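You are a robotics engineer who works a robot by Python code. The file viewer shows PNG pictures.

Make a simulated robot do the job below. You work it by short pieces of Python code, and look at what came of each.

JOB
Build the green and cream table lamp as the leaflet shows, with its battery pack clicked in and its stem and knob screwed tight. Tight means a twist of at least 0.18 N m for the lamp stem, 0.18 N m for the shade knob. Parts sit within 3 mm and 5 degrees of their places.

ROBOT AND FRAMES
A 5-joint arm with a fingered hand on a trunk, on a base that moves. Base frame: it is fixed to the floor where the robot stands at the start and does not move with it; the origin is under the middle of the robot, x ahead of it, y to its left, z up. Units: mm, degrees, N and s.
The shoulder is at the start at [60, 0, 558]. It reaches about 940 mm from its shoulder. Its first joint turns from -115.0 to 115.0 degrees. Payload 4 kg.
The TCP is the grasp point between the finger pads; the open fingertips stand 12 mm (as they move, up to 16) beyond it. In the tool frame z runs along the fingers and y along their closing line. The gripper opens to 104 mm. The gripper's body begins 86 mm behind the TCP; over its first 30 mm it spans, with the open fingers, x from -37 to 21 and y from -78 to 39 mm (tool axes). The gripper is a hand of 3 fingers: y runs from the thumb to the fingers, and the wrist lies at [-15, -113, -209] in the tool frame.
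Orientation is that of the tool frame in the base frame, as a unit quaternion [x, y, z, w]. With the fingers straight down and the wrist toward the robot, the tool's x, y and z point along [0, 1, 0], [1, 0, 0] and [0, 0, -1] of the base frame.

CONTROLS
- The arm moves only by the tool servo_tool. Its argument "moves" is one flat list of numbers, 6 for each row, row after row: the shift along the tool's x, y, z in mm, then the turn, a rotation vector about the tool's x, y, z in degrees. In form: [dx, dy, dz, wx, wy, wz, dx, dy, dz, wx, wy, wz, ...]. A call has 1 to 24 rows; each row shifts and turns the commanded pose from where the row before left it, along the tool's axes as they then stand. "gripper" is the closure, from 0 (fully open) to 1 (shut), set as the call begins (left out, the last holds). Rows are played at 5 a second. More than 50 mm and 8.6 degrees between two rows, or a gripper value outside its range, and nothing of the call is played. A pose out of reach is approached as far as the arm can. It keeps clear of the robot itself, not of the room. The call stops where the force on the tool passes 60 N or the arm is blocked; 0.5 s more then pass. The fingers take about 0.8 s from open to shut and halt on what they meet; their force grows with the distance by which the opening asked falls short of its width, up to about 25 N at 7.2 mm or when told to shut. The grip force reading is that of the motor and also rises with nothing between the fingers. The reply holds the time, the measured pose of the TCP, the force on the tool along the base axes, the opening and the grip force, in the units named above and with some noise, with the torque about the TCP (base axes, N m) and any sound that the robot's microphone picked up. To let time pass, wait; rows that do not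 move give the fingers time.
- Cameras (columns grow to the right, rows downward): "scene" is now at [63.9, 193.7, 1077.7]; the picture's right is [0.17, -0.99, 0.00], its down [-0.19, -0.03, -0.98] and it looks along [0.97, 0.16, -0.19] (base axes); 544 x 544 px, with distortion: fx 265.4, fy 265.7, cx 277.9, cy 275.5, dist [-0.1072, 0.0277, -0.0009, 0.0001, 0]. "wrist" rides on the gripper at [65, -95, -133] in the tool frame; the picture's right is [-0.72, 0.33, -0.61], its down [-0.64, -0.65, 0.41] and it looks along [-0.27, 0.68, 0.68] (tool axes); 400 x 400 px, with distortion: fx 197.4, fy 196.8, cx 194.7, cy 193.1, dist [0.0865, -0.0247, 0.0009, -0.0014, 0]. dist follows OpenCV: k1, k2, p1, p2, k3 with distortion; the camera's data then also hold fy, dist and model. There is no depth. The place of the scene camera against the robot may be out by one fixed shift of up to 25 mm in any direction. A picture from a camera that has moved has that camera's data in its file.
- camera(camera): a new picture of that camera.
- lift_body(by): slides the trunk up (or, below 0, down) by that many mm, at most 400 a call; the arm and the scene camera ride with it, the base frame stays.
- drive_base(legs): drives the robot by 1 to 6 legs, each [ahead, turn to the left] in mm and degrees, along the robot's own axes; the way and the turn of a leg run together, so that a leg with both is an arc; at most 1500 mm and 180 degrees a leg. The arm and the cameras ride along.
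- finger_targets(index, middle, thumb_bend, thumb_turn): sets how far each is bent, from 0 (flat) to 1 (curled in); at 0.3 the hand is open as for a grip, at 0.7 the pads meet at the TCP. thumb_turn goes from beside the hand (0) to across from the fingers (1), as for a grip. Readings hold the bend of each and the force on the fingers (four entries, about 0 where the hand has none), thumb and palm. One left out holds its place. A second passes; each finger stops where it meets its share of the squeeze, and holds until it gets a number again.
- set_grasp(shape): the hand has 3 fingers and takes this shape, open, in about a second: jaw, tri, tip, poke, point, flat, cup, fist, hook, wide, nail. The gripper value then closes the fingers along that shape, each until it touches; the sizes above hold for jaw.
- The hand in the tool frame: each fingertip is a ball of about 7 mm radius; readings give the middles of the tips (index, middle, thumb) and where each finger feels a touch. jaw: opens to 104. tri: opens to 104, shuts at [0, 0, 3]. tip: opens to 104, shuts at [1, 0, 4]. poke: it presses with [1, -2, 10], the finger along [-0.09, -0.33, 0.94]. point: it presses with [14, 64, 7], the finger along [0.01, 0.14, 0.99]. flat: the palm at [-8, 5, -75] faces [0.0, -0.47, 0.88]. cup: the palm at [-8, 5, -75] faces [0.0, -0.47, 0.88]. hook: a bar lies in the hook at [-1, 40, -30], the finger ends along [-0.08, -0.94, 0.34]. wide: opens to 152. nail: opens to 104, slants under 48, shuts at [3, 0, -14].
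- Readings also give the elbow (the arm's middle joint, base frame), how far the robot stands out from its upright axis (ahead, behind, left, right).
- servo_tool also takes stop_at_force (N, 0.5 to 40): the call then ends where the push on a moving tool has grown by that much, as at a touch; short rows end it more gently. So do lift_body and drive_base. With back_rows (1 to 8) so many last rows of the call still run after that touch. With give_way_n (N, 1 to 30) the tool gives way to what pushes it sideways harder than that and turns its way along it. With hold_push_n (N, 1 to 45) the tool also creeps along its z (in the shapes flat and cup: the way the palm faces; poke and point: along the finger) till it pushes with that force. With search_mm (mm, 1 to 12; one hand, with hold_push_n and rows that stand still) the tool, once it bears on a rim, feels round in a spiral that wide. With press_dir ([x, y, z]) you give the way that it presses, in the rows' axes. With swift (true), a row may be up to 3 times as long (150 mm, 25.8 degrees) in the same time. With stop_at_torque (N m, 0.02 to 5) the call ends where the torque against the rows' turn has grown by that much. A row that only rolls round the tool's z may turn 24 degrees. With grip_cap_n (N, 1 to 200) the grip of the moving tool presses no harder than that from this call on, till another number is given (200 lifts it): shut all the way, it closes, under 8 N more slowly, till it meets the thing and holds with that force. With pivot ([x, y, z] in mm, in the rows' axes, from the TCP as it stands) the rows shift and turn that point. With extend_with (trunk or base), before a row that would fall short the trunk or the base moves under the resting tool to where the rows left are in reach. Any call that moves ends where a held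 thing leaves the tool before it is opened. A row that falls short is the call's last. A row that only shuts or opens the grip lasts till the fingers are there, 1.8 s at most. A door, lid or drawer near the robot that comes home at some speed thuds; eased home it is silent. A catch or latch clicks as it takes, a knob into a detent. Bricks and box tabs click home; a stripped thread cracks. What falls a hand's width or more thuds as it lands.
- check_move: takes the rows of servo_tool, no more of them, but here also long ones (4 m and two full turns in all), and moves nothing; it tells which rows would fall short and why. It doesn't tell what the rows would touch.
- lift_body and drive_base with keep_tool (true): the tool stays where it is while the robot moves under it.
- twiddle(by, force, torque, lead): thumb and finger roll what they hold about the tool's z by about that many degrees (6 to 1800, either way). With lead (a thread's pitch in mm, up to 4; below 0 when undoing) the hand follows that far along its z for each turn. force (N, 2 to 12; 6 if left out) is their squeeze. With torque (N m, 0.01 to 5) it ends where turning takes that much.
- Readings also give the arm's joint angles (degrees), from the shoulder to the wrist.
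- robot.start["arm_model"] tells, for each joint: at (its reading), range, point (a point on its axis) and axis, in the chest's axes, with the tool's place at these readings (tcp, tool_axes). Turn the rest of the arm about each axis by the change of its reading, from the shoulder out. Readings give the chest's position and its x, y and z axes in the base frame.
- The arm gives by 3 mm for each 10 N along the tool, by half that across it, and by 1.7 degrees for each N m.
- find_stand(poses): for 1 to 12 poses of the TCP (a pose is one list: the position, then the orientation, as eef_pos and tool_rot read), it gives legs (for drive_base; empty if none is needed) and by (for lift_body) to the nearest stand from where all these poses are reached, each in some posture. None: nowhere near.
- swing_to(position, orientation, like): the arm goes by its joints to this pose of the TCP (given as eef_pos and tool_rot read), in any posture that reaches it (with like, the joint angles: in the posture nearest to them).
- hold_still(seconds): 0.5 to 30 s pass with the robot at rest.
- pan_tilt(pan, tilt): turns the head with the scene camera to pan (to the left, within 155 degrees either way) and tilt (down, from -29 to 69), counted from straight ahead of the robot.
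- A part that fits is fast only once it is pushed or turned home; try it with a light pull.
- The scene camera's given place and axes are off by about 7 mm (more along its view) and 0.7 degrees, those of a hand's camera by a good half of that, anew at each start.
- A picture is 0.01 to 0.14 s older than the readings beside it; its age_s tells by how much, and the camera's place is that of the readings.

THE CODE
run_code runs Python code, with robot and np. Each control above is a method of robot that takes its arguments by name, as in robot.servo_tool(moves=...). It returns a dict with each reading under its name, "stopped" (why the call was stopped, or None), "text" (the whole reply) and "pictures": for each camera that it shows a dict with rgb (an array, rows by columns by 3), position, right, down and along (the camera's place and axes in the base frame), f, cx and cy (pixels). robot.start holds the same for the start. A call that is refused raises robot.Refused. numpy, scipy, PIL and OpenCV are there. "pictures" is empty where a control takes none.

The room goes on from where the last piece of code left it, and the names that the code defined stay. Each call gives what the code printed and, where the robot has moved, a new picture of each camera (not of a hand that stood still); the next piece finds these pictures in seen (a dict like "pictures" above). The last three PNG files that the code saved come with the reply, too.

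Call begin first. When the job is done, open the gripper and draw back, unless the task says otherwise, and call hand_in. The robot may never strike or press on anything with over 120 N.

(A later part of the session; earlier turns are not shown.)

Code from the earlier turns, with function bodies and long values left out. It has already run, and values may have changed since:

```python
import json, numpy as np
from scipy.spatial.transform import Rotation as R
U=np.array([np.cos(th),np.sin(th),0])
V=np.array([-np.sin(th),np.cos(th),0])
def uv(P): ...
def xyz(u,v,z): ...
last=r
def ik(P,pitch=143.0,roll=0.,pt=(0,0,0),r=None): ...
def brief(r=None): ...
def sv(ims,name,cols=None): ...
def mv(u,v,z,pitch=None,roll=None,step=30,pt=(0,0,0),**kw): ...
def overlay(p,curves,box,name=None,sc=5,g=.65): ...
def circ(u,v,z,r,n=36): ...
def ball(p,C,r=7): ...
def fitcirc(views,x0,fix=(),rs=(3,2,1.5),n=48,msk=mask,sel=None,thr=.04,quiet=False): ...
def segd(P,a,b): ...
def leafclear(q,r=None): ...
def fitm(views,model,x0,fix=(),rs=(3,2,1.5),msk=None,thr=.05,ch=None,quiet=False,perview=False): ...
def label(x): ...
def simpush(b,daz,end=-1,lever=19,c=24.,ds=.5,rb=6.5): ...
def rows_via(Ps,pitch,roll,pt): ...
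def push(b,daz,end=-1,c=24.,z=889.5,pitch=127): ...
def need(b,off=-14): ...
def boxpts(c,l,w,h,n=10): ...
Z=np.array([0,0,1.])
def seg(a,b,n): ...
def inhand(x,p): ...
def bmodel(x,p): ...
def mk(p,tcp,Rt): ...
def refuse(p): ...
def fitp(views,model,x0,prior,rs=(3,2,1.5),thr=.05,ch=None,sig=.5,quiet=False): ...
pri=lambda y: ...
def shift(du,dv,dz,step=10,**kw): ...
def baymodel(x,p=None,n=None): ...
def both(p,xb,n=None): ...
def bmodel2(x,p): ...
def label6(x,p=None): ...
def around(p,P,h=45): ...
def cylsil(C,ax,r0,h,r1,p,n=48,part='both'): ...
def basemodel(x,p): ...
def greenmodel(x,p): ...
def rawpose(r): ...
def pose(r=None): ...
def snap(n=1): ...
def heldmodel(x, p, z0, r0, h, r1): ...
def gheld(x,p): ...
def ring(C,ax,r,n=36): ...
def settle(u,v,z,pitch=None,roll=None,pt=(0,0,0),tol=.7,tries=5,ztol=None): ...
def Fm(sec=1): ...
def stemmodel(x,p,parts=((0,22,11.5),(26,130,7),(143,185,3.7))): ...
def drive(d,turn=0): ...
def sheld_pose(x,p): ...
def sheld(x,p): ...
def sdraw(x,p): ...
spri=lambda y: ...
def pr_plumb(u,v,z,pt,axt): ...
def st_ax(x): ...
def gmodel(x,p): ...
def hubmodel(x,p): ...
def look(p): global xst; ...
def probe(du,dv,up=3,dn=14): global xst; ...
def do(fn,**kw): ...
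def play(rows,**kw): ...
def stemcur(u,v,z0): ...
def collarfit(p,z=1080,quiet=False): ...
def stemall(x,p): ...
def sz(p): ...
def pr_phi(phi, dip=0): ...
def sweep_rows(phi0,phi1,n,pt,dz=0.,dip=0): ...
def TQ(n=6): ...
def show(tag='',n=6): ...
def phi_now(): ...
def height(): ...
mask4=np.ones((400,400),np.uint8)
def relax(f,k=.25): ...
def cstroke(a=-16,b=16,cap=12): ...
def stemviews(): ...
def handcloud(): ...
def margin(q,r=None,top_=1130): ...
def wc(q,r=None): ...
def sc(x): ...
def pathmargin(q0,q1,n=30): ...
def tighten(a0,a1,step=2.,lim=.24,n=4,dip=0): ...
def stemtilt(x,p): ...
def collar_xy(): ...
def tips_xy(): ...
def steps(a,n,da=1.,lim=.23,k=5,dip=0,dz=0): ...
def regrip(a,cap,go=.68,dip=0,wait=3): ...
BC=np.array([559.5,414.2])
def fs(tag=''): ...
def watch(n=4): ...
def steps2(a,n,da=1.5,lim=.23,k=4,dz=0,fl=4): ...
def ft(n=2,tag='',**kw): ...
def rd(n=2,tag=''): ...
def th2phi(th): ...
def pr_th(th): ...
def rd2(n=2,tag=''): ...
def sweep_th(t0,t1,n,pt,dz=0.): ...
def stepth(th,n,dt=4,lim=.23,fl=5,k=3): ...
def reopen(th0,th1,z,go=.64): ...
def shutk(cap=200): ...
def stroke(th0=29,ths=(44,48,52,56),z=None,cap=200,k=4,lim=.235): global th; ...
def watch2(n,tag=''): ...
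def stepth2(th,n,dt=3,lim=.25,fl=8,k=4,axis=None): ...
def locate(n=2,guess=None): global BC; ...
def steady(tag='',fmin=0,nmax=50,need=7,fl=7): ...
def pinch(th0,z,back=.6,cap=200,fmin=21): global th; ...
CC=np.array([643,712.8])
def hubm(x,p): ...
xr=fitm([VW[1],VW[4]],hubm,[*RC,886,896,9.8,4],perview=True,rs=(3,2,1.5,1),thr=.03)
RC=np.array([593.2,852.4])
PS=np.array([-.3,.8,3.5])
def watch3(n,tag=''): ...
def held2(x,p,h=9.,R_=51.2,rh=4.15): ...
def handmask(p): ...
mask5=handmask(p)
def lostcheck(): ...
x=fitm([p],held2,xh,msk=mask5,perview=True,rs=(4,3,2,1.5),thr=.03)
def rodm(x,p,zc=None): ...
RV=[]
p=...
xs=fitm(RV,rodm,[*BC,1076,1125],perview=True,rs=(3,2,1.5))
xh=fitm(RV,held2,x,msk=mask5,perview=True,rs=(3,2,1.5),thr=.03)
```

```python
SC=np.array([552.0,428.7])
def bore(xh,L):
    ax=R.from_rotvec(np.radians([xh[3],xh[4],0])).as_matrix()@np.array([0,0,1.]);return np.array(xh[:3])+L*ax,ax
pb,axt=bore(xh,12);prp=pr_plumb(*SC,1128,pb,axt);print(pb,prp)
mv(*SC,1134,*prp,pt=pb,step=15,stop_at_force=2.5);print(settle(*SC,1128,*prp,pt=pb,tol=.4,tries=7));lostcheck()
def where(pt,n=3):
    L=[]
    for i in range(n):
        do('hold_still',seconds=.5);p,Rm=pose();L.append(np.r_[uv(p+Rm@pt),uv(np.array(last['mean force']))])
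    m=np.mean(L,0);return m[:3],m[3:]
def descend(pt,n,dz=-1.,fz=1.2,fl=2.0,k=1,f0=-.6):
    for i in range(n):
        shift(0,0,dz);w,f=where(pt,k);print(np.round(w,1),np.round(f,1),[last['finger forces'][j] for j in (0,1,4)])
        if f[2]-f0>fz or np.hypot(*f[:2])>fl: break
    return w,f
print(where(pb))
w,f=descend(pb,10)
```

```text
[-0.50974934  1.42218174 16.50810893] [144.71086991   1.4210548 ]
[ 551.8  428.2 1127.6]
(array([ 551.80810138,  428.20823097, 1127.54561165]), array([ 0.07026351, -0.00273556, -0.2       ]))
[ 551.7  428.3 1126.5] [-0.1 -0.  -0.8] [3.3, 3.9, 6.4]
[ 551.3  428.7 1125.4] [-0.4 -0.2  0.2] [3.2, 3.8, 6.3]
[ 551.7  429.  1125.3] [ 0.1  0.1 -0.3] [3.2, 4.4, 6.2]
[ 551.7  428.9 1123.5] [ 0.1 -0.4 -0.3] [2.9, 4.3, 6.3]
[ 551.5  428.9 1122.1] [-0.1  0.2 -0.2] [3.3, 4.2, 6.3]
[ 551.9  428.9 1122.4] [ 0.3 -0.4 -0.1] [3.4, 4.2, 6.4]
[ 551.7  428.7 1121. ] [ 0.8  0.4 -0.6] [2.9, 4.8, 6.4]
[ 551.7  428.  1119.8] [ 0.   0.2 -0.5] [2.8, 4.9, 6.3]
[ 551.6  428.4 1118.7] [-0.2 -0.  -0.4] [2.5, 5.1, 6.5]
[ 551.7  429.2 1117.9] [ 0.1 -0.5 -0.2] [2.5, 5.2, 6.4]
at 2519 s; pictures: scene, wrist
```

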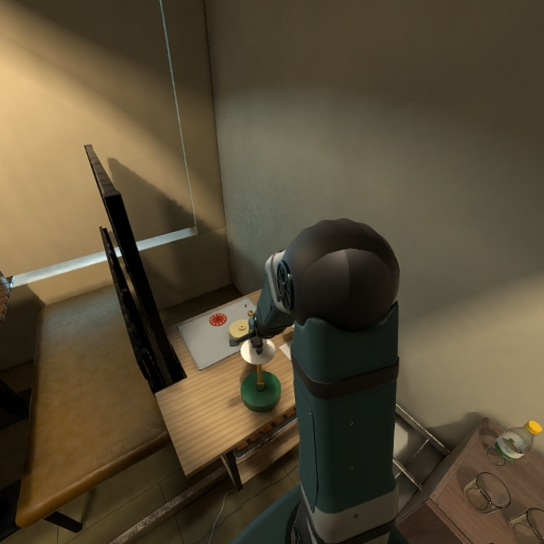

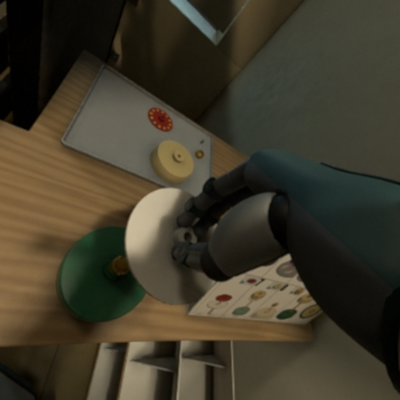

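```python
def slide(pt,zstop,C,dz=-3,f0=-.5,fz=1.3):
    for i in range(40):
        w,f=where(pt,1)
        print(np.round(w,1),np.round(f,1),[last['finger forces'][j] for j in (0,1,4)])
        if f[2]-f0>fz or np.hypot(*f[:2])>3.5 or w[2]<zstop-4: break
        d=np.clip(f[:2]*.3,-.6,.6) if np.hypot(*f[:2])>.8 else np.clip((C-w[:2])*.3,-.3,.3)
        shift(d[0],d[1],dz if w[2]>zstop+5 else -1.)
    return w,f
w,f=slide(pb,1076.5,SC)
p=snap(2);x=fitm([p],held2,xh,msk=mask5,perview=True,rs=(3,2,1.5),thr=.03);overlay(p,[],(80,150,280,350),'a.png',sc=4)
```

```text
[ 551.7  429.1 1118. ] [ 0.5 -0.  -0.2] [2.6, 4.7, 6.0]
[ 551.6  429.  1114.3] [ 0.  -0.2  0.1] [2.5, 4.8, 6.0]
[ 551.8  428.5 1111.1] [ 0.  -0.2 -0.4] [3.1, 5.0, 6.3]
[ 552.4  428.8 1109.3] [ 0.2 -0.5 -0. ] [3.0, 5.0, 6.3]
[ 552.   428.4 1105.7] [ 0.  -0.3 -0.3] [2.9, 5.0, 6.4]
[ 552.2  428.2 1103.1] [-0.1 -0.1 -0.4] [2.9, 5.0, 6.3]
[ 552.   429.4 1100.5] [-0.2  0.3 -0.7] [3.0, 5.0, 6.3]
[ 551.5  427.9 1096.4] [-0.1 -0.3 -0.3] [2.0, 5.2, 6.0]
[ 552.1  428.1 1093.4] [ 0.3 -0.2 -0.1] [2.6, 4.9, 6.2]
[ 551.2  428.9 1090.8] [-0.   0.3 -0.2] [2.7, 4.9, 6.2]
[ 552.1  428.7 1087.2] [ 0.4 -0.2 -0.4] [2.7, 4.8, 6.2]
[ 552.3  428.4 1084.5] [ 0.2  0.3 -0.6] [3.1, 4.2, 5.5]
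[ 553.   430.  1081.7] [-0.2 -0.2  0. ] [3.0, 4.1, 5.6]
[ 551.4  429.1 1079.6] [-0.2  0.1 -0.1] [3.0, 3.7, 5.5]
[ 551.2  428.7 1076.9] [-0.1  0.2 -0.1] [2.9, 3.6, 5.6]
[ 551.4  428.5 1075.7] [ 0.1  0.1 -0.2] [2.9, 3.7, 5.5]
[ 552.3  428.6 1075.5] [-0.   0.4  0.5] [3.3, 4.2, 5.5]
[ 552.4  428.5 1075. ] [-0.8  0.6  2.4] [3.4, 4.8, 5.9]
[-0.8  1.1  4.6 -3.1 -2. ] n 47 mad 0.08
at 2539 s; pictures: scene, wrist, a.png
```

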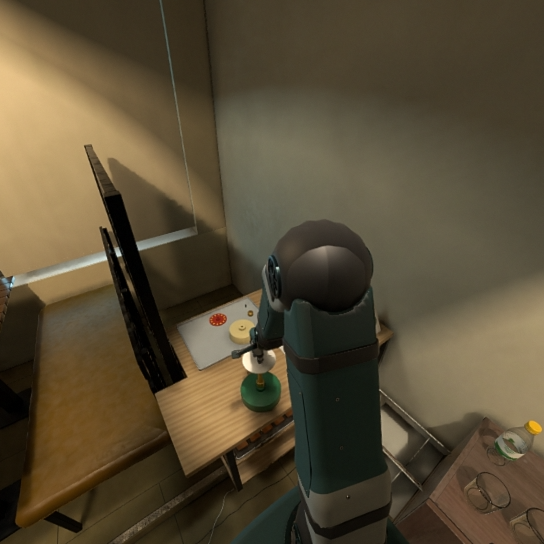

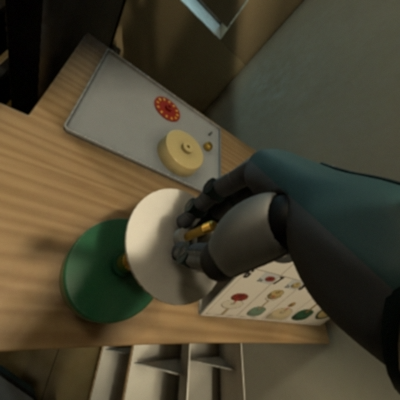

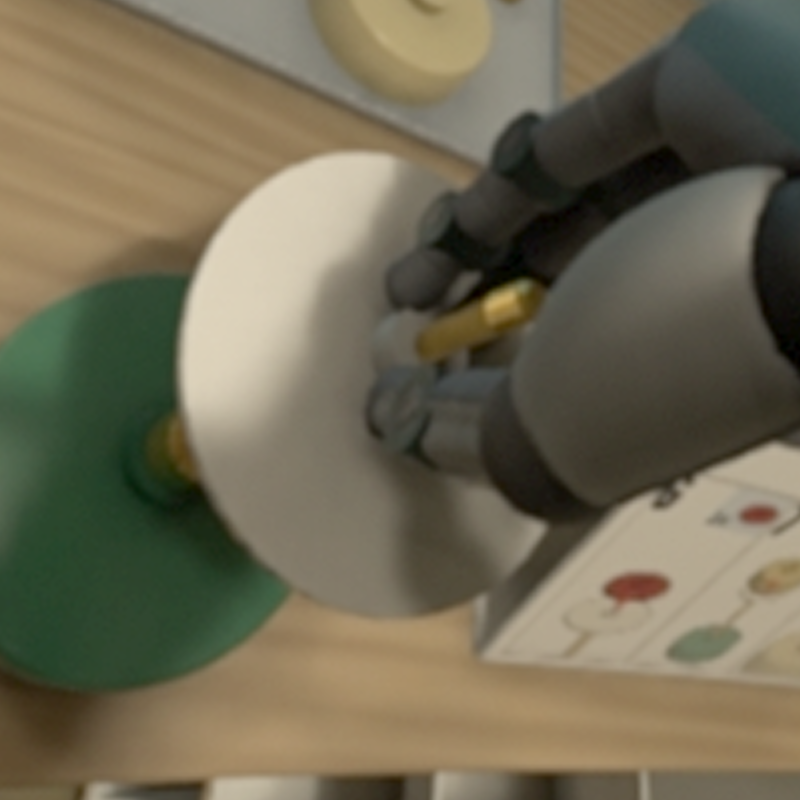

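```python
shift(0,0,1.2);play([0]*24,gripper=.68);fs();print(Fm(.5))
shift(0,0,10,step=5,stop_at_force=3);r=mv(*SC,1165,143,0,step=15,stop_at_force=3)
mv(SC[0]+40,SC[1]+28,1165,143,0);p=snap(2)
def discm(x,p,R_=51.2):
    ax=np.radians(x[3])*U+np.radians(x[4])*V+Z;ax/=np.linalg.norm(ax);t=xyz(*x[:3]);P1=ring(t,ax,R_,60);T=np.cross(ax,P1-t);return P1,T/np.linalg.norm(T,axis=1)[:,None]
x=fitm([p],discm,[*SC,1079,0,0],msk=mask4,perview=True,rs=(4,3,2,1.5),thr=.03)
overlay(p,[discm(x,p)[0]],(0,150,250,400),'a.png',sc=3)
mv(560,480,1200,143,0);drive(160)
mv(RC[0]-20,RC[1]-40,1100,143,0);play([0]*12,gripper=.72,grip_cap_n=7)
mv(*RC,935,143,0,pt=PS,stop_at_force=4);print(settle(*RC,915,143,0,pt=PS,tol=.6))
p=snap(3);x=fitm([p],hubm,xr,fix=(2,3,4,5),perview=True,rs=(3,2,1.5,1),thr=.03)
x2=fitcirc([p],(*RC,886,40.2),fix=(2,),msk=mask4)
overlay(p,[hubm(x,p)[0],circ(*x2)]+[ball(p,p['tcp']+p['Rt']@np.array(t)) for t in p['tips']],around(p,xyz(*RC,895),55),'b.png',sc=7,g=.5)
```

```text
None tri [0.57, 0.57, 0.57, 1.0] [[9.5, 23.7, 4.4], [-8.5, 23.9, 4.0], [-0.7, -25.8, 2.5]] [0.0, 0.1, 0.1, 0.0, 0.1, 0.0] 33.5 0.1 None
  uvz [ 552.4  427.5 1091.7] Fuv [-0.2  0.2  0.2] Tuv [ 0.04  0.   -0.03] ff [0.0, 0.1, 0.0, 0.0, 0.0, 0.0] w 33.5
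[-0.18204149  0.16174331  0.16      ]
[ 5.5290e+02  4.2850e+02  1.0778e+03  6.0000e-01 -7.0000e-01] n 60 mad 0.07
drive None [405.9  91.9   0. ] 60.3 [ 403.1   92.6 1292.3]
[593.7 852.2 914.9]
[593.3 853.  886.3 895.1  10.    4. ] n 57 mad 0.2
[592.9 852.8 886.   40.1] n 34 mad 0.4
at 2563 s; pictures: scene, wrist, a.png, b.png
```

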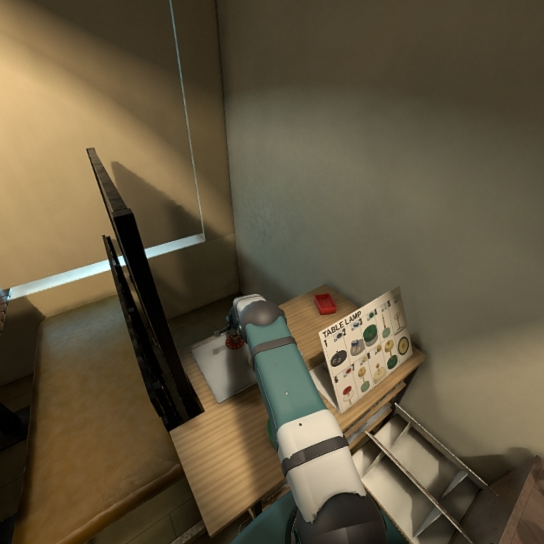

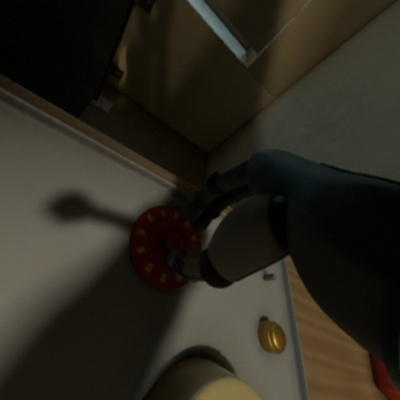

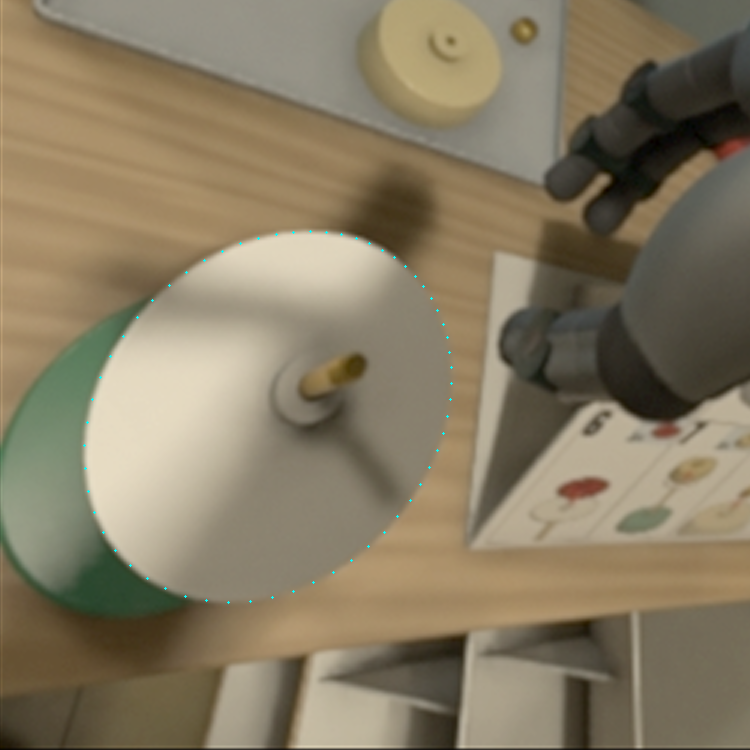

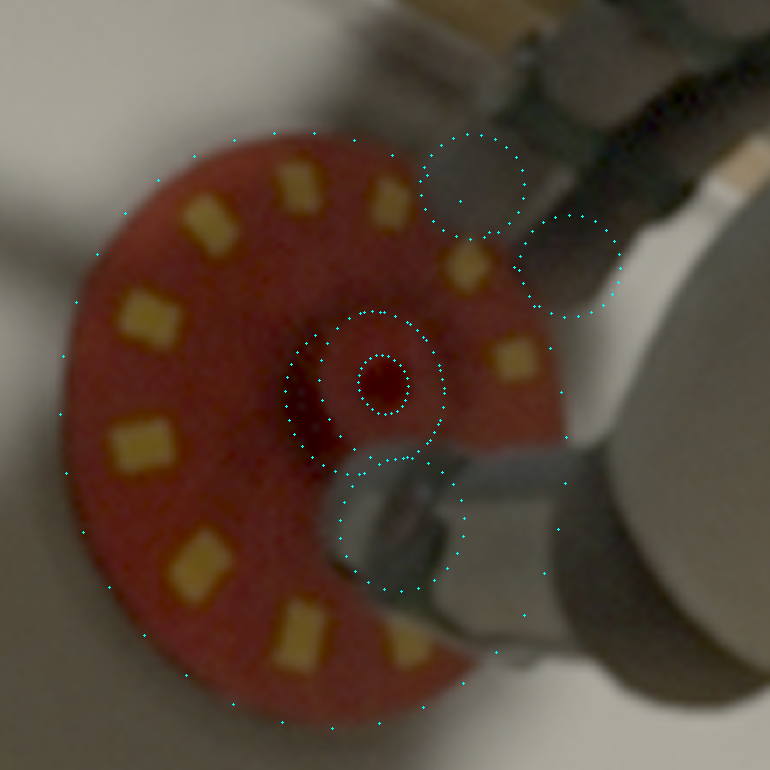

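```python
RC=np.array([593.2,852.8])
def touchdown(C,z,n=14,fz=1.5):
    mv(*C,z,143,0,pt=PS,step=6,stop_at_force=2.5);print(settle(*C,z,143,0,pt=PS,tol=.5))
    for i in range(n):
        r=shift(0,0,-.9);r=do('hold_still',seconds=.5);f=uv(np.array(r['mean force']))
        if f[2]>fz: break
    print(np.round(uv(pose()[0]),1),np.round(f,1),r['finger forces'],r.get('touch'));return f
f=touchdown(RC,901)
assert f[2]>1
play([0]*54,gripper=1,grip_cap_n=7);fs('shut');watch3(6)
shift(0,0,3,step=1.5);watch3(4,'up3');shift(0,0,10,step=2.5);watch3(8,'up13');fs()
heldR=lambda x,p:held2(x,p,9.,40.1,4.1)
for i in range(3):
    p=snap(3);xh=fitm([p],heldR,[0,.8,4.5,0,0],msk=mask5,perview=True,rs=(4,3,2,1.5),thr=.03);watch3(6)
overlay(p,[heldR(xh,p)[0]],(110,170,260,320),'a.png',sc=6,g=.5)
```

```text
[593.2 853.9 900.8]
[592.7 852.  898.9] [ 0.4 -0.1  2. ] [1.5, 0.0, 0.0, 0.1, 0.9, 0.0] [[10.5, 22.9, 11.8], None, [4.4, -26.1, 11.9]]
shut None tri [0.66, 0.65, 0.65, 1.0] [[9.0, 10.6, 3.8], [-7.6, 12.4, 4.8], [0.1, -14.8, 2.3]] [6.4, 2.7, 0.0, 0.0, 6.9, 0.1] 10.3 7.1 [[6.0, 8.5, 7.3], [-4.1, 9.7, 4.5], [0.2, -10.1, 3.5]]
 6.3/2.8/6.9 6.4/2.7/7.0 6.4/2.6/6.8 6.4/2.8/6.9 6.3/2.7/6.9 6.3/2.7/6.9 w 10.3 F [-0.66, 0.08, 2.94] [[5.7, 7.7, 6.1], [-5.6, 9.6, 4.3], [-0.2, -10.0, 3.8]]
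up3 3.8/2.9/6.0 3.7/2.9/6.0 3.8/2.9/5.9 3.8/2.9/6.1 w 10.2 F [-0.17, -0.3, -0.73] [[5.7, 6.9, 3.7], [-5.2, 8.6, 4.6], [-0.1, -9.4, 3.4]]
up13 3.8/2.9/6.0 3.9/2.8/6.1 3.9/3.0/6.1 3.8/2.9/6.0 3.7/2.9/6.0 3.9/2.9/6.0 3.8/2.9/5.9 3.9/2.8/5.9 w 10.2 F [0.21, 0.2, -0.23] [[5.5, 6.4, 3.7], [-5.0, 9.5, 4.2], [0.4, -8.0, 3.0]]
 None tri [0.66, 0.65, 0.65, 1.0] [[8.7, 11.0, 5.3], [-7.6, 12.4, 4.8], [0.1, -14.8, 2.3]] [3.9, 2.8, 0.0, 0.1, 5.9, 0.0] 10.2 6.8 [[5.5, 6.4, 3.7], [-5.0, 9.5, 4.2], [0.4, -8.0, 3.0]]
[ 1.2  0.2  2.  -0.7 -3.8] n 42 mad 0.23
 4.2/2.5/6.3 4.2/2.7/6.3 4.3/2.6/6.3 4.1/2.6/6.3 4.0/2.5/5.9 4.1/2.5/6.1 w 10.4 F [-0.36, -0.01, -0.31] [[6.3, 7.3, 4.0], [-6.3, 8.3, 3.4], [0.5, -7.9, 3.4]]
[  0.8   0.4   2.6  -2.9 -10.6] n 46 mad 0.16
 4.0/2.9/6.2 3.8/3.2/6.1 4.0/3.5/6.1 3.9/3.6/6.2 4.0/3.5/6.2 4.0/3.5/6.1 w 10.3 F [0.21, 0.11, 0.07] [[4.7, 7.6, 4.1], [-4.3, 9.5, 3.9], [-1.4, -8.6, 3.8]]
[ 0.5  0.5  2.1 -3.1 -9.1] n 45 mad 0.15
 4.2/2.6/6.1 4.1/2.7/6.1 4.0/2.6/6.1 4.1/2.6/6.1 4.1/2.6/6.0 4.2/2.6/6.0 w 11.9 F [-0.07, -0.38, -0.13] [[5.8, 6.9, 4.2], [-5.2, 10.3, 3.9], [-0.8, -9.1, 3.0]]
at 2597 s; pictures: scene, wrist, a.png
```

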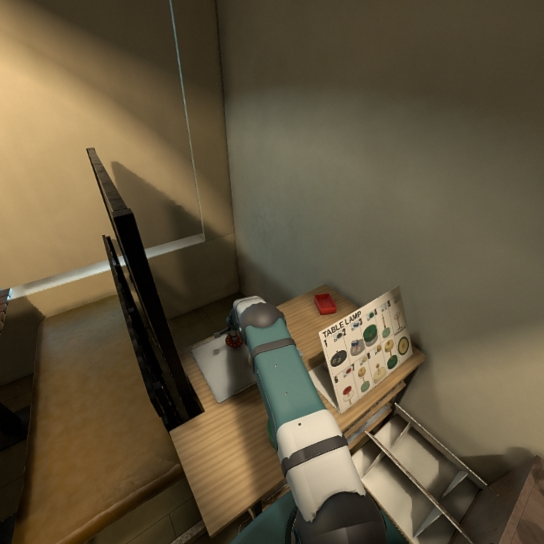

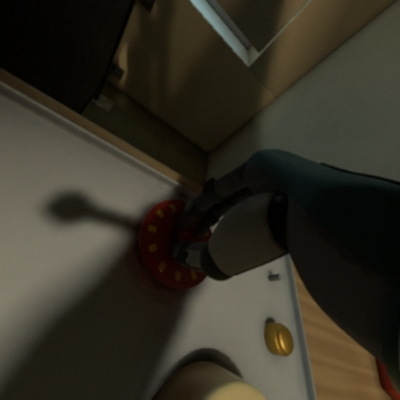

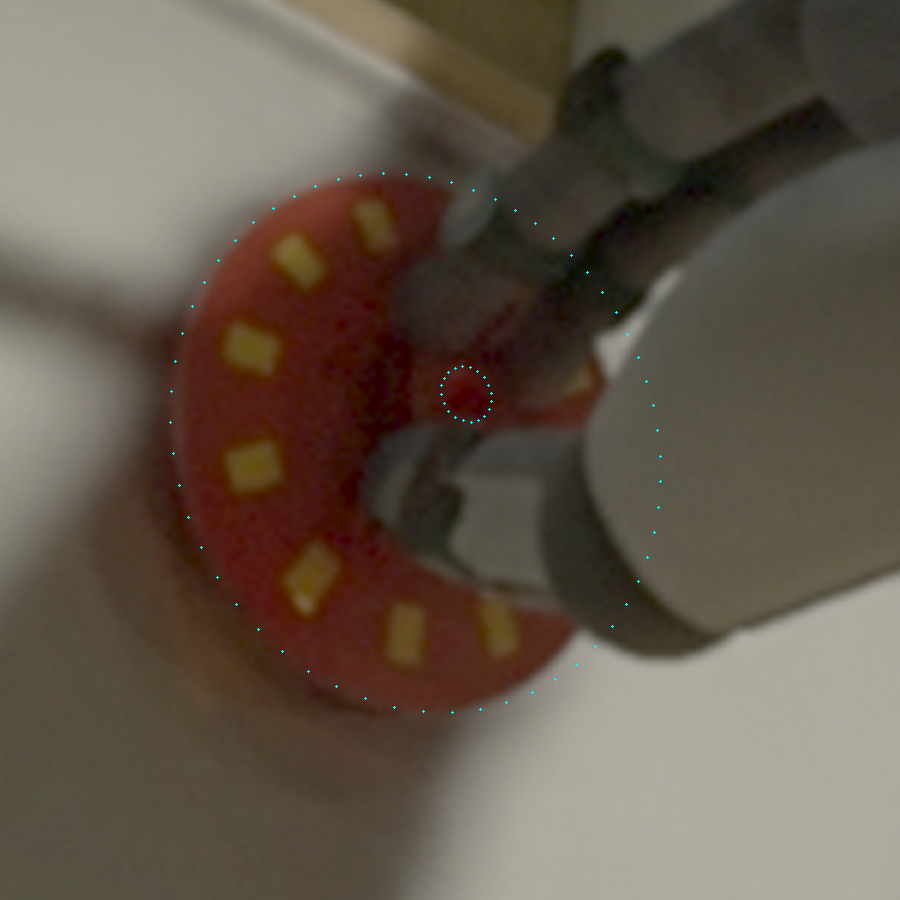

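```python
def held3(x,p,h=9.,R_=40.1,th_=3.,rh=4.1):
    ax=p['Rt']@R.from_rotvec(np.radians([x[3],x[4],0])).as_matrix()@np.array([0,0,-1.])
    t=p['tcp']+p['Rt']@np.array(x[:3]);P1,T1=cylsil(t-(h+th_)*ax,ax,R_,th_,R_,p,60);P2=ring(t,ax,rh,20);T2=np.cross(ax,P2-t);T2/=np.linalg.norm(T2,axis=1)[:,None]
    return np.vstack([P1,P2]),np.vstack([T1,T2])
r=mv(520,770,935,143,0,step=15);lostcheck()
for i in range(2):
    p=snap(3);xh=fitm([p],held3,[0,.8,4.5,0,0],msk=mask5,perview=True,rs=(4,3,2,1.5),thr=.03);xh_=fitm([p],held3,[0,.8,4.5,0,0],msk=mask5,perview=True,rs=(4,3,2,1.5),thr=.03,ch=(1,-1,0));watch3(6)
overlay(p,[held3(xh,p)[0]],(110,170,260,320),'a.png',sc=6,g=.5)
```

```text
[-0.8  2.2  5.   0.6 -2.4] n 45 mad 0.21
[-2.1  1.9  7.  -0.9  2.8] n 48 mad 0.19
 4.1/2.6/6.1 4.1/2.7/6.1 4.1/2.7/6.1 4.1/2.6/6.1 4.1/2.5/6.1 4.0/2.8/6.1 w 12.0 F [0.17, -0.01, -0.45] [[5.8, 7.7, 4.2], [-5.2, 8.9, 4.1], [-0.8, -9.2, 2.9]]
[-1.1  1.5  5.3 -1.7 -2.1] n 45 mad 0.19
[-1.5  1.4  5.9 -3.2 -0.6] n 48 mad 0.21
 3.8/2.8/6.1 3.8/2.8/6.0 3.9/2.6/6.0 3.8/2.9/6.0 3.8/2.9/5.9 3.7/2.9/5.9 w 11.9 F [0.03, 0.07, -0.38] [[6.3, 5.7, 3.4], [-5.7, 8.6, 3.7], [-1.4, -8.6, 3.4]]
at 2607 s; pictures: scene, wrist, a.png
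```

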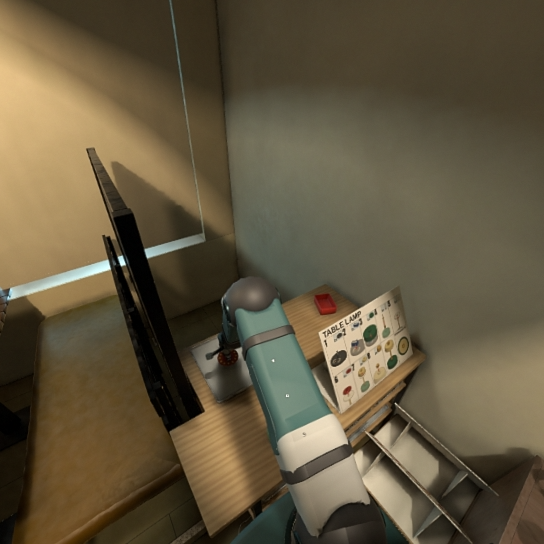

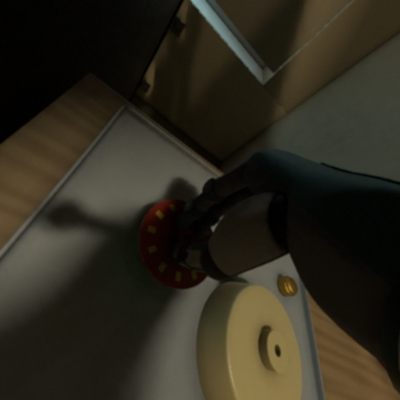

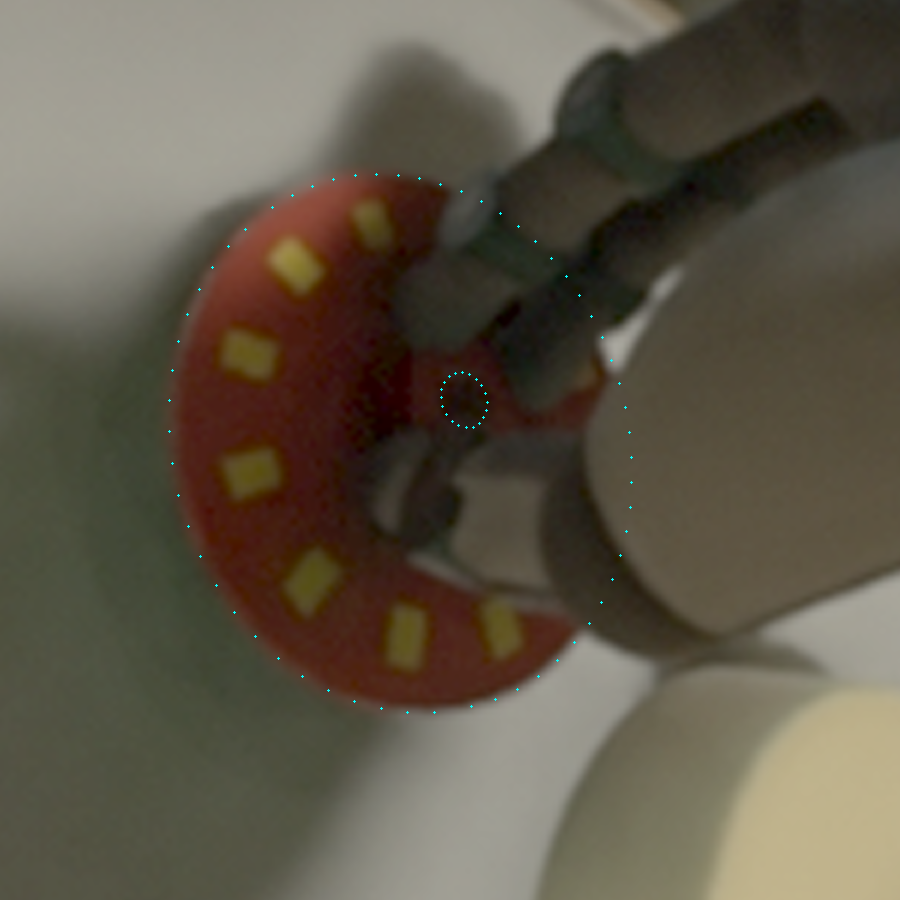

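```python
r=mv(520,760,1165,143,0,step=20);lostcheck()
drive(-160);lostcheck()
def rodtop(x,p):
    a=np.linspace(0,2*np.pi,20,endpoint=False);D=np.outer(np.cos(a),U)+np.outer(np.sin(a),V);Tt=np.cross(Z,D)
    P2,T2=stemmodel([x[0],x[1],x[2]-188,0,0],p,((165,190,3.4),))
    P3,T3=cylsil(xyz(x[0],x[1],x[2]-2),Z,3.4,2,3.4,p,20);k=(P3[:,2]>x[2]-1)
    return np.vstack([P2,P3[k]]),np.vstack([T2,T3[k]])
RV=[]
for du,dv,z in [(48,32,1150),(26,50,1152),(58,8,1152)]:
    mv(SC[0]+du,SC[1]+dv,z+10*(len(RV)==0),143,0,step=20,stop_at_force=3);p=snap(2);RV.append(p)
    fitm([p],rodtop,[*SC,1124.5],fix=(2,),perview=True,rs=(3,2,1.5))
lostcheck()
xs=fitm(RV,rodtop,[*SC,1124.5],perview=True,rs=(3,2,1.5))
xh=fitm(RV,held3,[-.5,1,4.5,-1,-2],fix=(2,),msk=mask5,perview=True,rs=(3,2,1.5),thr=.03)
sv([overlay(p,[rodtop(xs,p)[0]],around(p,xyz(*SC,1120),20),sc=10) for p in RV]+[overlay(p,[held3(xh,p)[0]],(125,190,225,290),sc=4) for p in RV],'a.png',3)
```

```text
drive None [399.8 -67.3   0. ] 60.0 [ 402.3  -70.5 1292.4]
[ 551.5  428.9 1124.5] n 15 mad 0.1
[ 550.1  428.5 1124.5] n 15 mad 0.12
[ 552.3  428.5 1124.5] n 14 mad 0.22
[ 551.9  428.8 1124.2] n 37 mad 0.31
[-0.8  1.6  4.5 -0.6 -1.2] n 138 mad 0.27
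at 2624 s; pictures: scene, wrist, a.png
```

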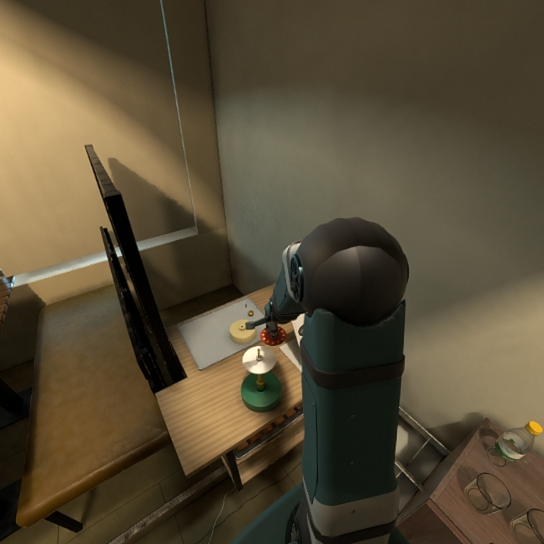

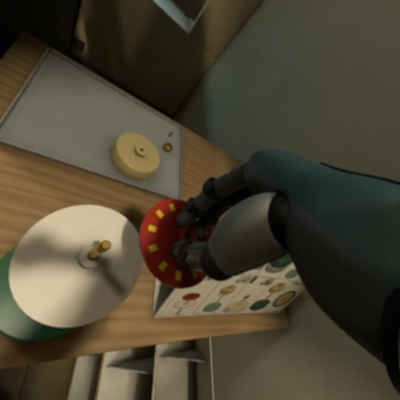

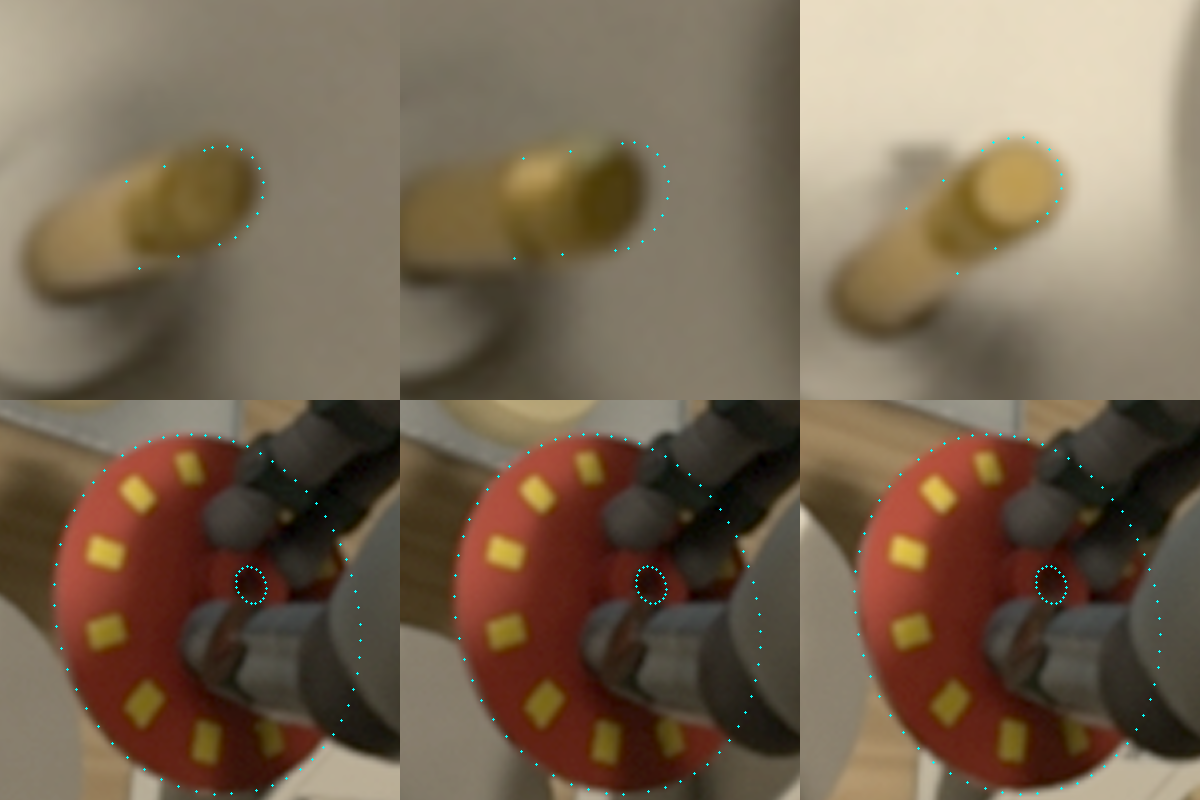

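```python
SC=np.array([551.8,428.7])
pb,axt=bore(xh,12);prp=pr_plumb(*SC,1128,pb,axt);print(pb,prp)
mv(*SC,1134,*prp,pt=pb,step=15,stop_at_force=2.5);print(settle(*SC,1128,*prp,pt=pb,tol=.4,tries=7));lostcheck()
print(where(pb))
w,f=descend(pb,10,f0=-.3)
if w[2]<1121 and f[2]<.9:
    w,f=slide(pb,1087.5,SC,f0=-.3)
p=snap(2);overlay(p,[],(80,150,280,350),'a.png',sc=4)
```

```text
[-1.08225302  1.74744635 16.49663145] [143.56254122   2.06515077]
[ 552.1  428.6 1127.9]
(array([ 552.08836483,  428.69230065, 1128.09476378]), array([-0.28669366, -0.19077641, -0.35666667]))
[ 551.7  428.3 1126.5] [-0.3 -0.  -0.1] [4.0, 3.8, 5.9]
[ 552.1  428.7 1126.4] [ 0.   0.4 -0.3] [4.1, 3.8, 6.0]
[ 551.6  428.1 1124.7] [ 0.3  0.  -0.2] [4.0, 3.8, 5.8]
[ 551.6  428.  1124.5] [ 0.1 -0.  -0. ] [3.8, 3.8, 5.8]
[ 551.5  428.4 1123.3] [-0.2  0.2 -0.1] [3.9, 3.8, 5.8]
[ 551.2  428.3 1121.4] [0.1 0.3 0.2] [4.1, 4.1, 5.6]
[ 551.2  428.3 1121.4] [ 0.6  0.2 -0.1] [4.1, 4.0, 5.6]
[ 550.6  428.2 1121.3] [1.3 0.8 0.7] [4.2, 5.1, 5.0]
[ 551.   429.  1119.9] [ 1.1  0.2 -0.4] [3.3, 3.3, 4.1]
[ 551.1  429.1 1118.4] [ 0.6 -0.   0. ] [4.0, 3.8, 5.0]
[ 551.   429.1 1118.5] [ 0.7  0.6 -0.4] [4.3, 4.3, 5.7]
[ 551.5  429.4 1115.6] [ 0.4  0.3 -0.3] [4.2, 4.2, 5.8]
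[ 551.2  428.5 1112.4] [0.8 0.4 0.2] [4.2, 4.4, 5.8]
[ 550.8  428.9 1110.2] [0.2 0.  0.2] [4.2, 4.3, 5.7]
[ 551.2  428.6 1106.5] [ 0.3 -0.1 -0.2] [4.2, 4.1, 5.4]
[ 551.5  428.6 1102.6] [0.4 0.7 0.4] [4.3, 4.0, 5.2]
[ 551.9  429.  1099.9] [ 0.3  0.5 -0.2] [4.0, 3.7, 5.0]
[ 551.7  428.6 1096.7] [-0.3  0.3 -0.1] [3.8, 4.0, 4.9]
[ 552.   428.9 1094.6] [ 0.5  0.6 -0.3] [3.7, 3.8, 4.8]
[ 552.   428.9 1091.4] [ 0.1  0.4 -0.2] [3.3, 3.5, 4.5]
[ 552.   428.7 1090.3] [-0.   0.4  1.3] [2.6, 3.0, 5.0]
at 2654 s; pictures: scene, wrist, a.png
```

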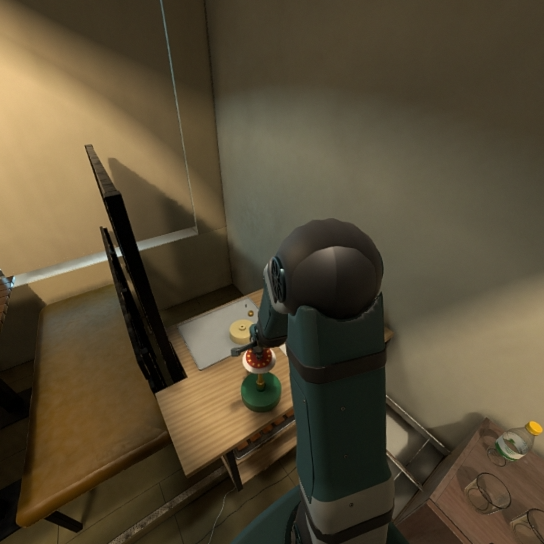

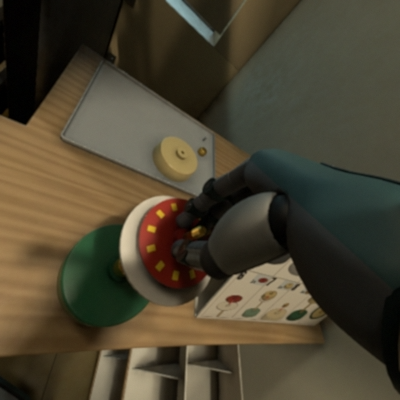

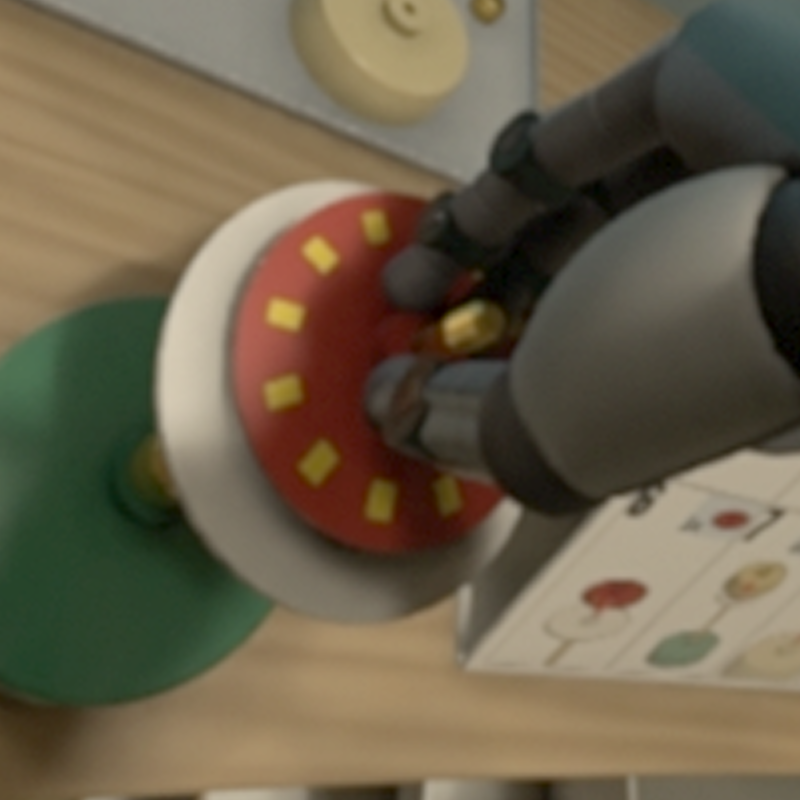

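```python
w,f=descend(pb,4,dz=-.8,fz=3.2,f0=-.3,k=2)
p=snap(2);x=fitm([p],held3,xh,msk=mask5,perview=True,rs=(3,2,1.5),thr=.03)
shift(0,0,1.2);play([0]*24,gripper=.68);fs();print(Fm(.5))
shift(0,0,10,step=5,stop_at_force=3);r=mv(*SC,1165,143,0,step=15,stop_at_force=3)
def discm2(x,p,R_=40.1,t_=3):
    ax=np.radians(x[3])*U+np.radians(x[4])*V+Z;ax/=np.linalg.norm(ax);return cylsil(xyz(*x[:3])-t_*ax,ax,R_,t_,R_,p,60)
CV=[]
for du,dv,z,t in [(40,28,1165,0),(70,-60,1120,0),(85,-70,1085,0)]:
    mv(SC[0]+du,SC[1]+dv,1165,143,0) if z==1120 else None
    mv(SC[0]+du,SC[1]+dv,z,143,0,stop_at_force=3);CV.append(snap(2))
x=fitm(CV[:1],discm2,[*SC,1090,0,0],msk=mask4,perview=True,rs=(4,3,2,1.5),thr=.03)
sv([overlay(p,[],around(p,xyz(*SC,1095),70),sc=4) for p in CV],'a.png')
```

```text
[ 552.4  428.  1089.8] [0.7 2.3 1.6] [3.2, 4.0, 4.1]
[ 0.4  1.   2.7 -6.8 -9.5] n 41 mad 0.21
 None tri [0.57, 0.57, 0.58, 1.0] [[7.4, 23.9, 3.6], [-8.7, 23.7, 3.8], [0.0, -24.9, 3.3]] [0.0, 0.0, 0.0, 0.1, 0.0, 0.0] 33.2 0.0 None
  uvz [ 551.4  427.1 1106.7] Fuv [ 0.1 -0.3 -0.3] Tuv [ 0.   -0.02  0.02] ff [0.0, 0.0, 0.0, 0.1, 0.0, 0.0] w 33.2
[ 0.13865665 -0.28909226 -0.28      ]
[5.5330e+02 4.2940e+02 1.0892e+03 4.0000e-01 7.0000e-01] n 60 mad 0.09
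at 2672 s; pictures: scene, wrist, a.png
```

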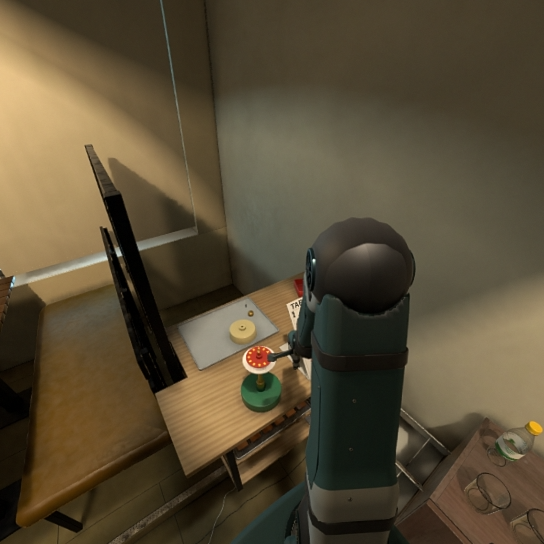

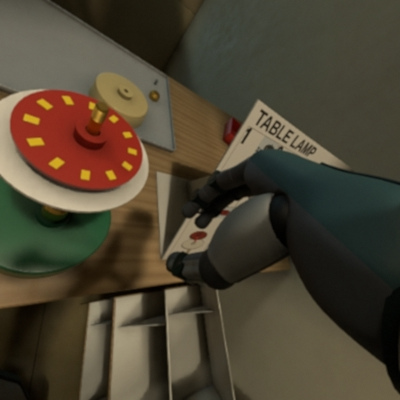

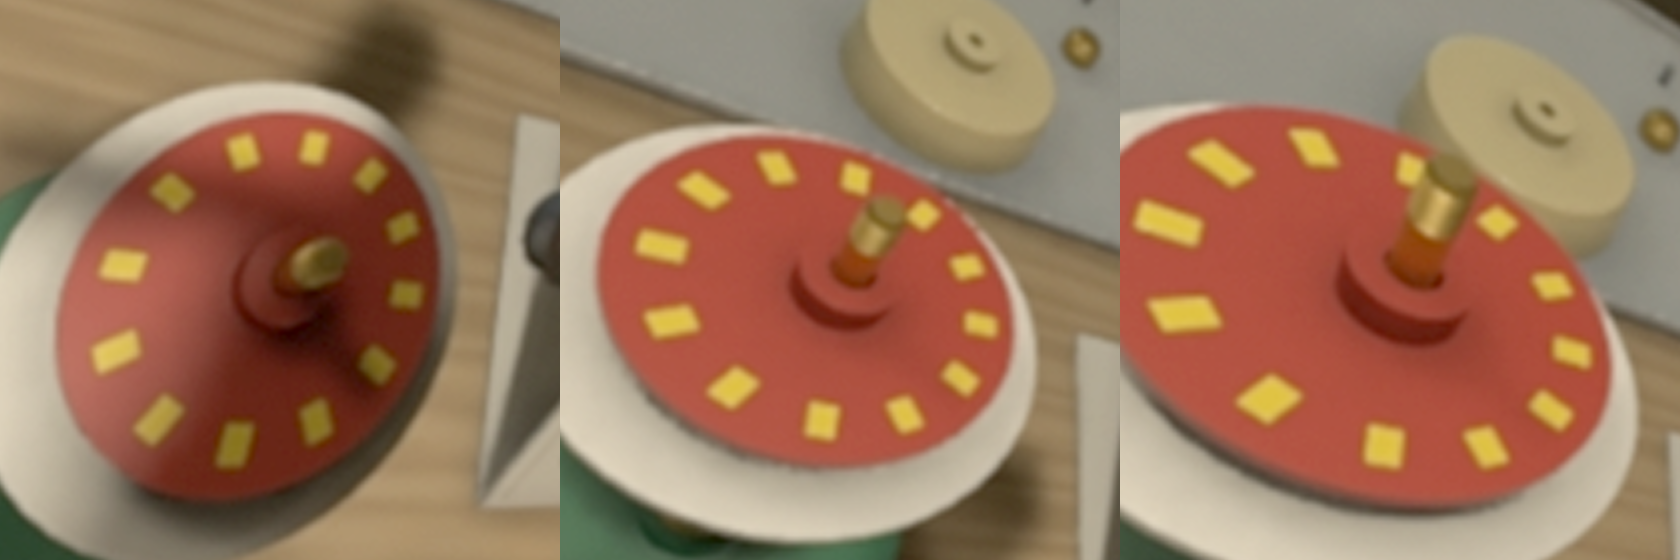

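```python
mv(SC[0]+85,SC[1]-70,1200,143,0);mv(570,480,1200,143,0);drive(130)
mv(600,680,1120,143,0);play([0]*12,gripper=.58,grip_cap_n=12);fs()
CV=[]
for u,v,z in [(600,650,1010),(650,690,985),(680,740,975),(643,713,965)]:
    q,e=ik(xyz(u,v,z));print(leafclear(q))
    mv(u,v,z,143,0,stop_at_force=4);CV.append(snap(3))
def hubm2(x,p): return hubm(x,p)
xc=fitm(CV,hubm,[*CC,917,928,14.7,4.1],perview=True,msk=mask4,rs=(3,2,1.5,1),thr=.03)
def shadem(x,p): return cylsil(xyz(x[0],x[1],x[2]),Z,x[4],x[3]-x[2],x[5],p,60)
xsd=fitm(CV,shadem,[*CC,884,917,57,54.4],fix=(2,),perview=True,msk=mask4,rs=(3,2,1.5),thr=.03)
sv([overlay(p,[hubm(xc,p)[0],shadem(xsd,p)[0]],around(p,xyz(*CC,910),65),sc=4,g=.6) for p in CV],'a.png',2)
```

```text
drive None [401.2  64.2   0. ] 60.4 [ 404.    61.2 1293. ]
 None tri [0.53, 0.53, 0.55, 1.0] [[9.5, 29.4, 4.1], [-9.4, 28.5, 3.3], [0.6, -29.2, 3.4]] [0.0, 0.0, 0.0, 0.0, 0.1, 0.1] 41.5 0.1 None
[456, 170, 151]
[408, 135, 131]
[363, 143, 144]
[385, 145, 145]
[642.8 712.1 913.8 928.6  14.8   4.2] n 241 mad 0.22
[643.2 712.4 884.  916.7  60.   54.3] n 185 mad 0.23
at 2695 s; pictures: scene, wrist, a.png
```

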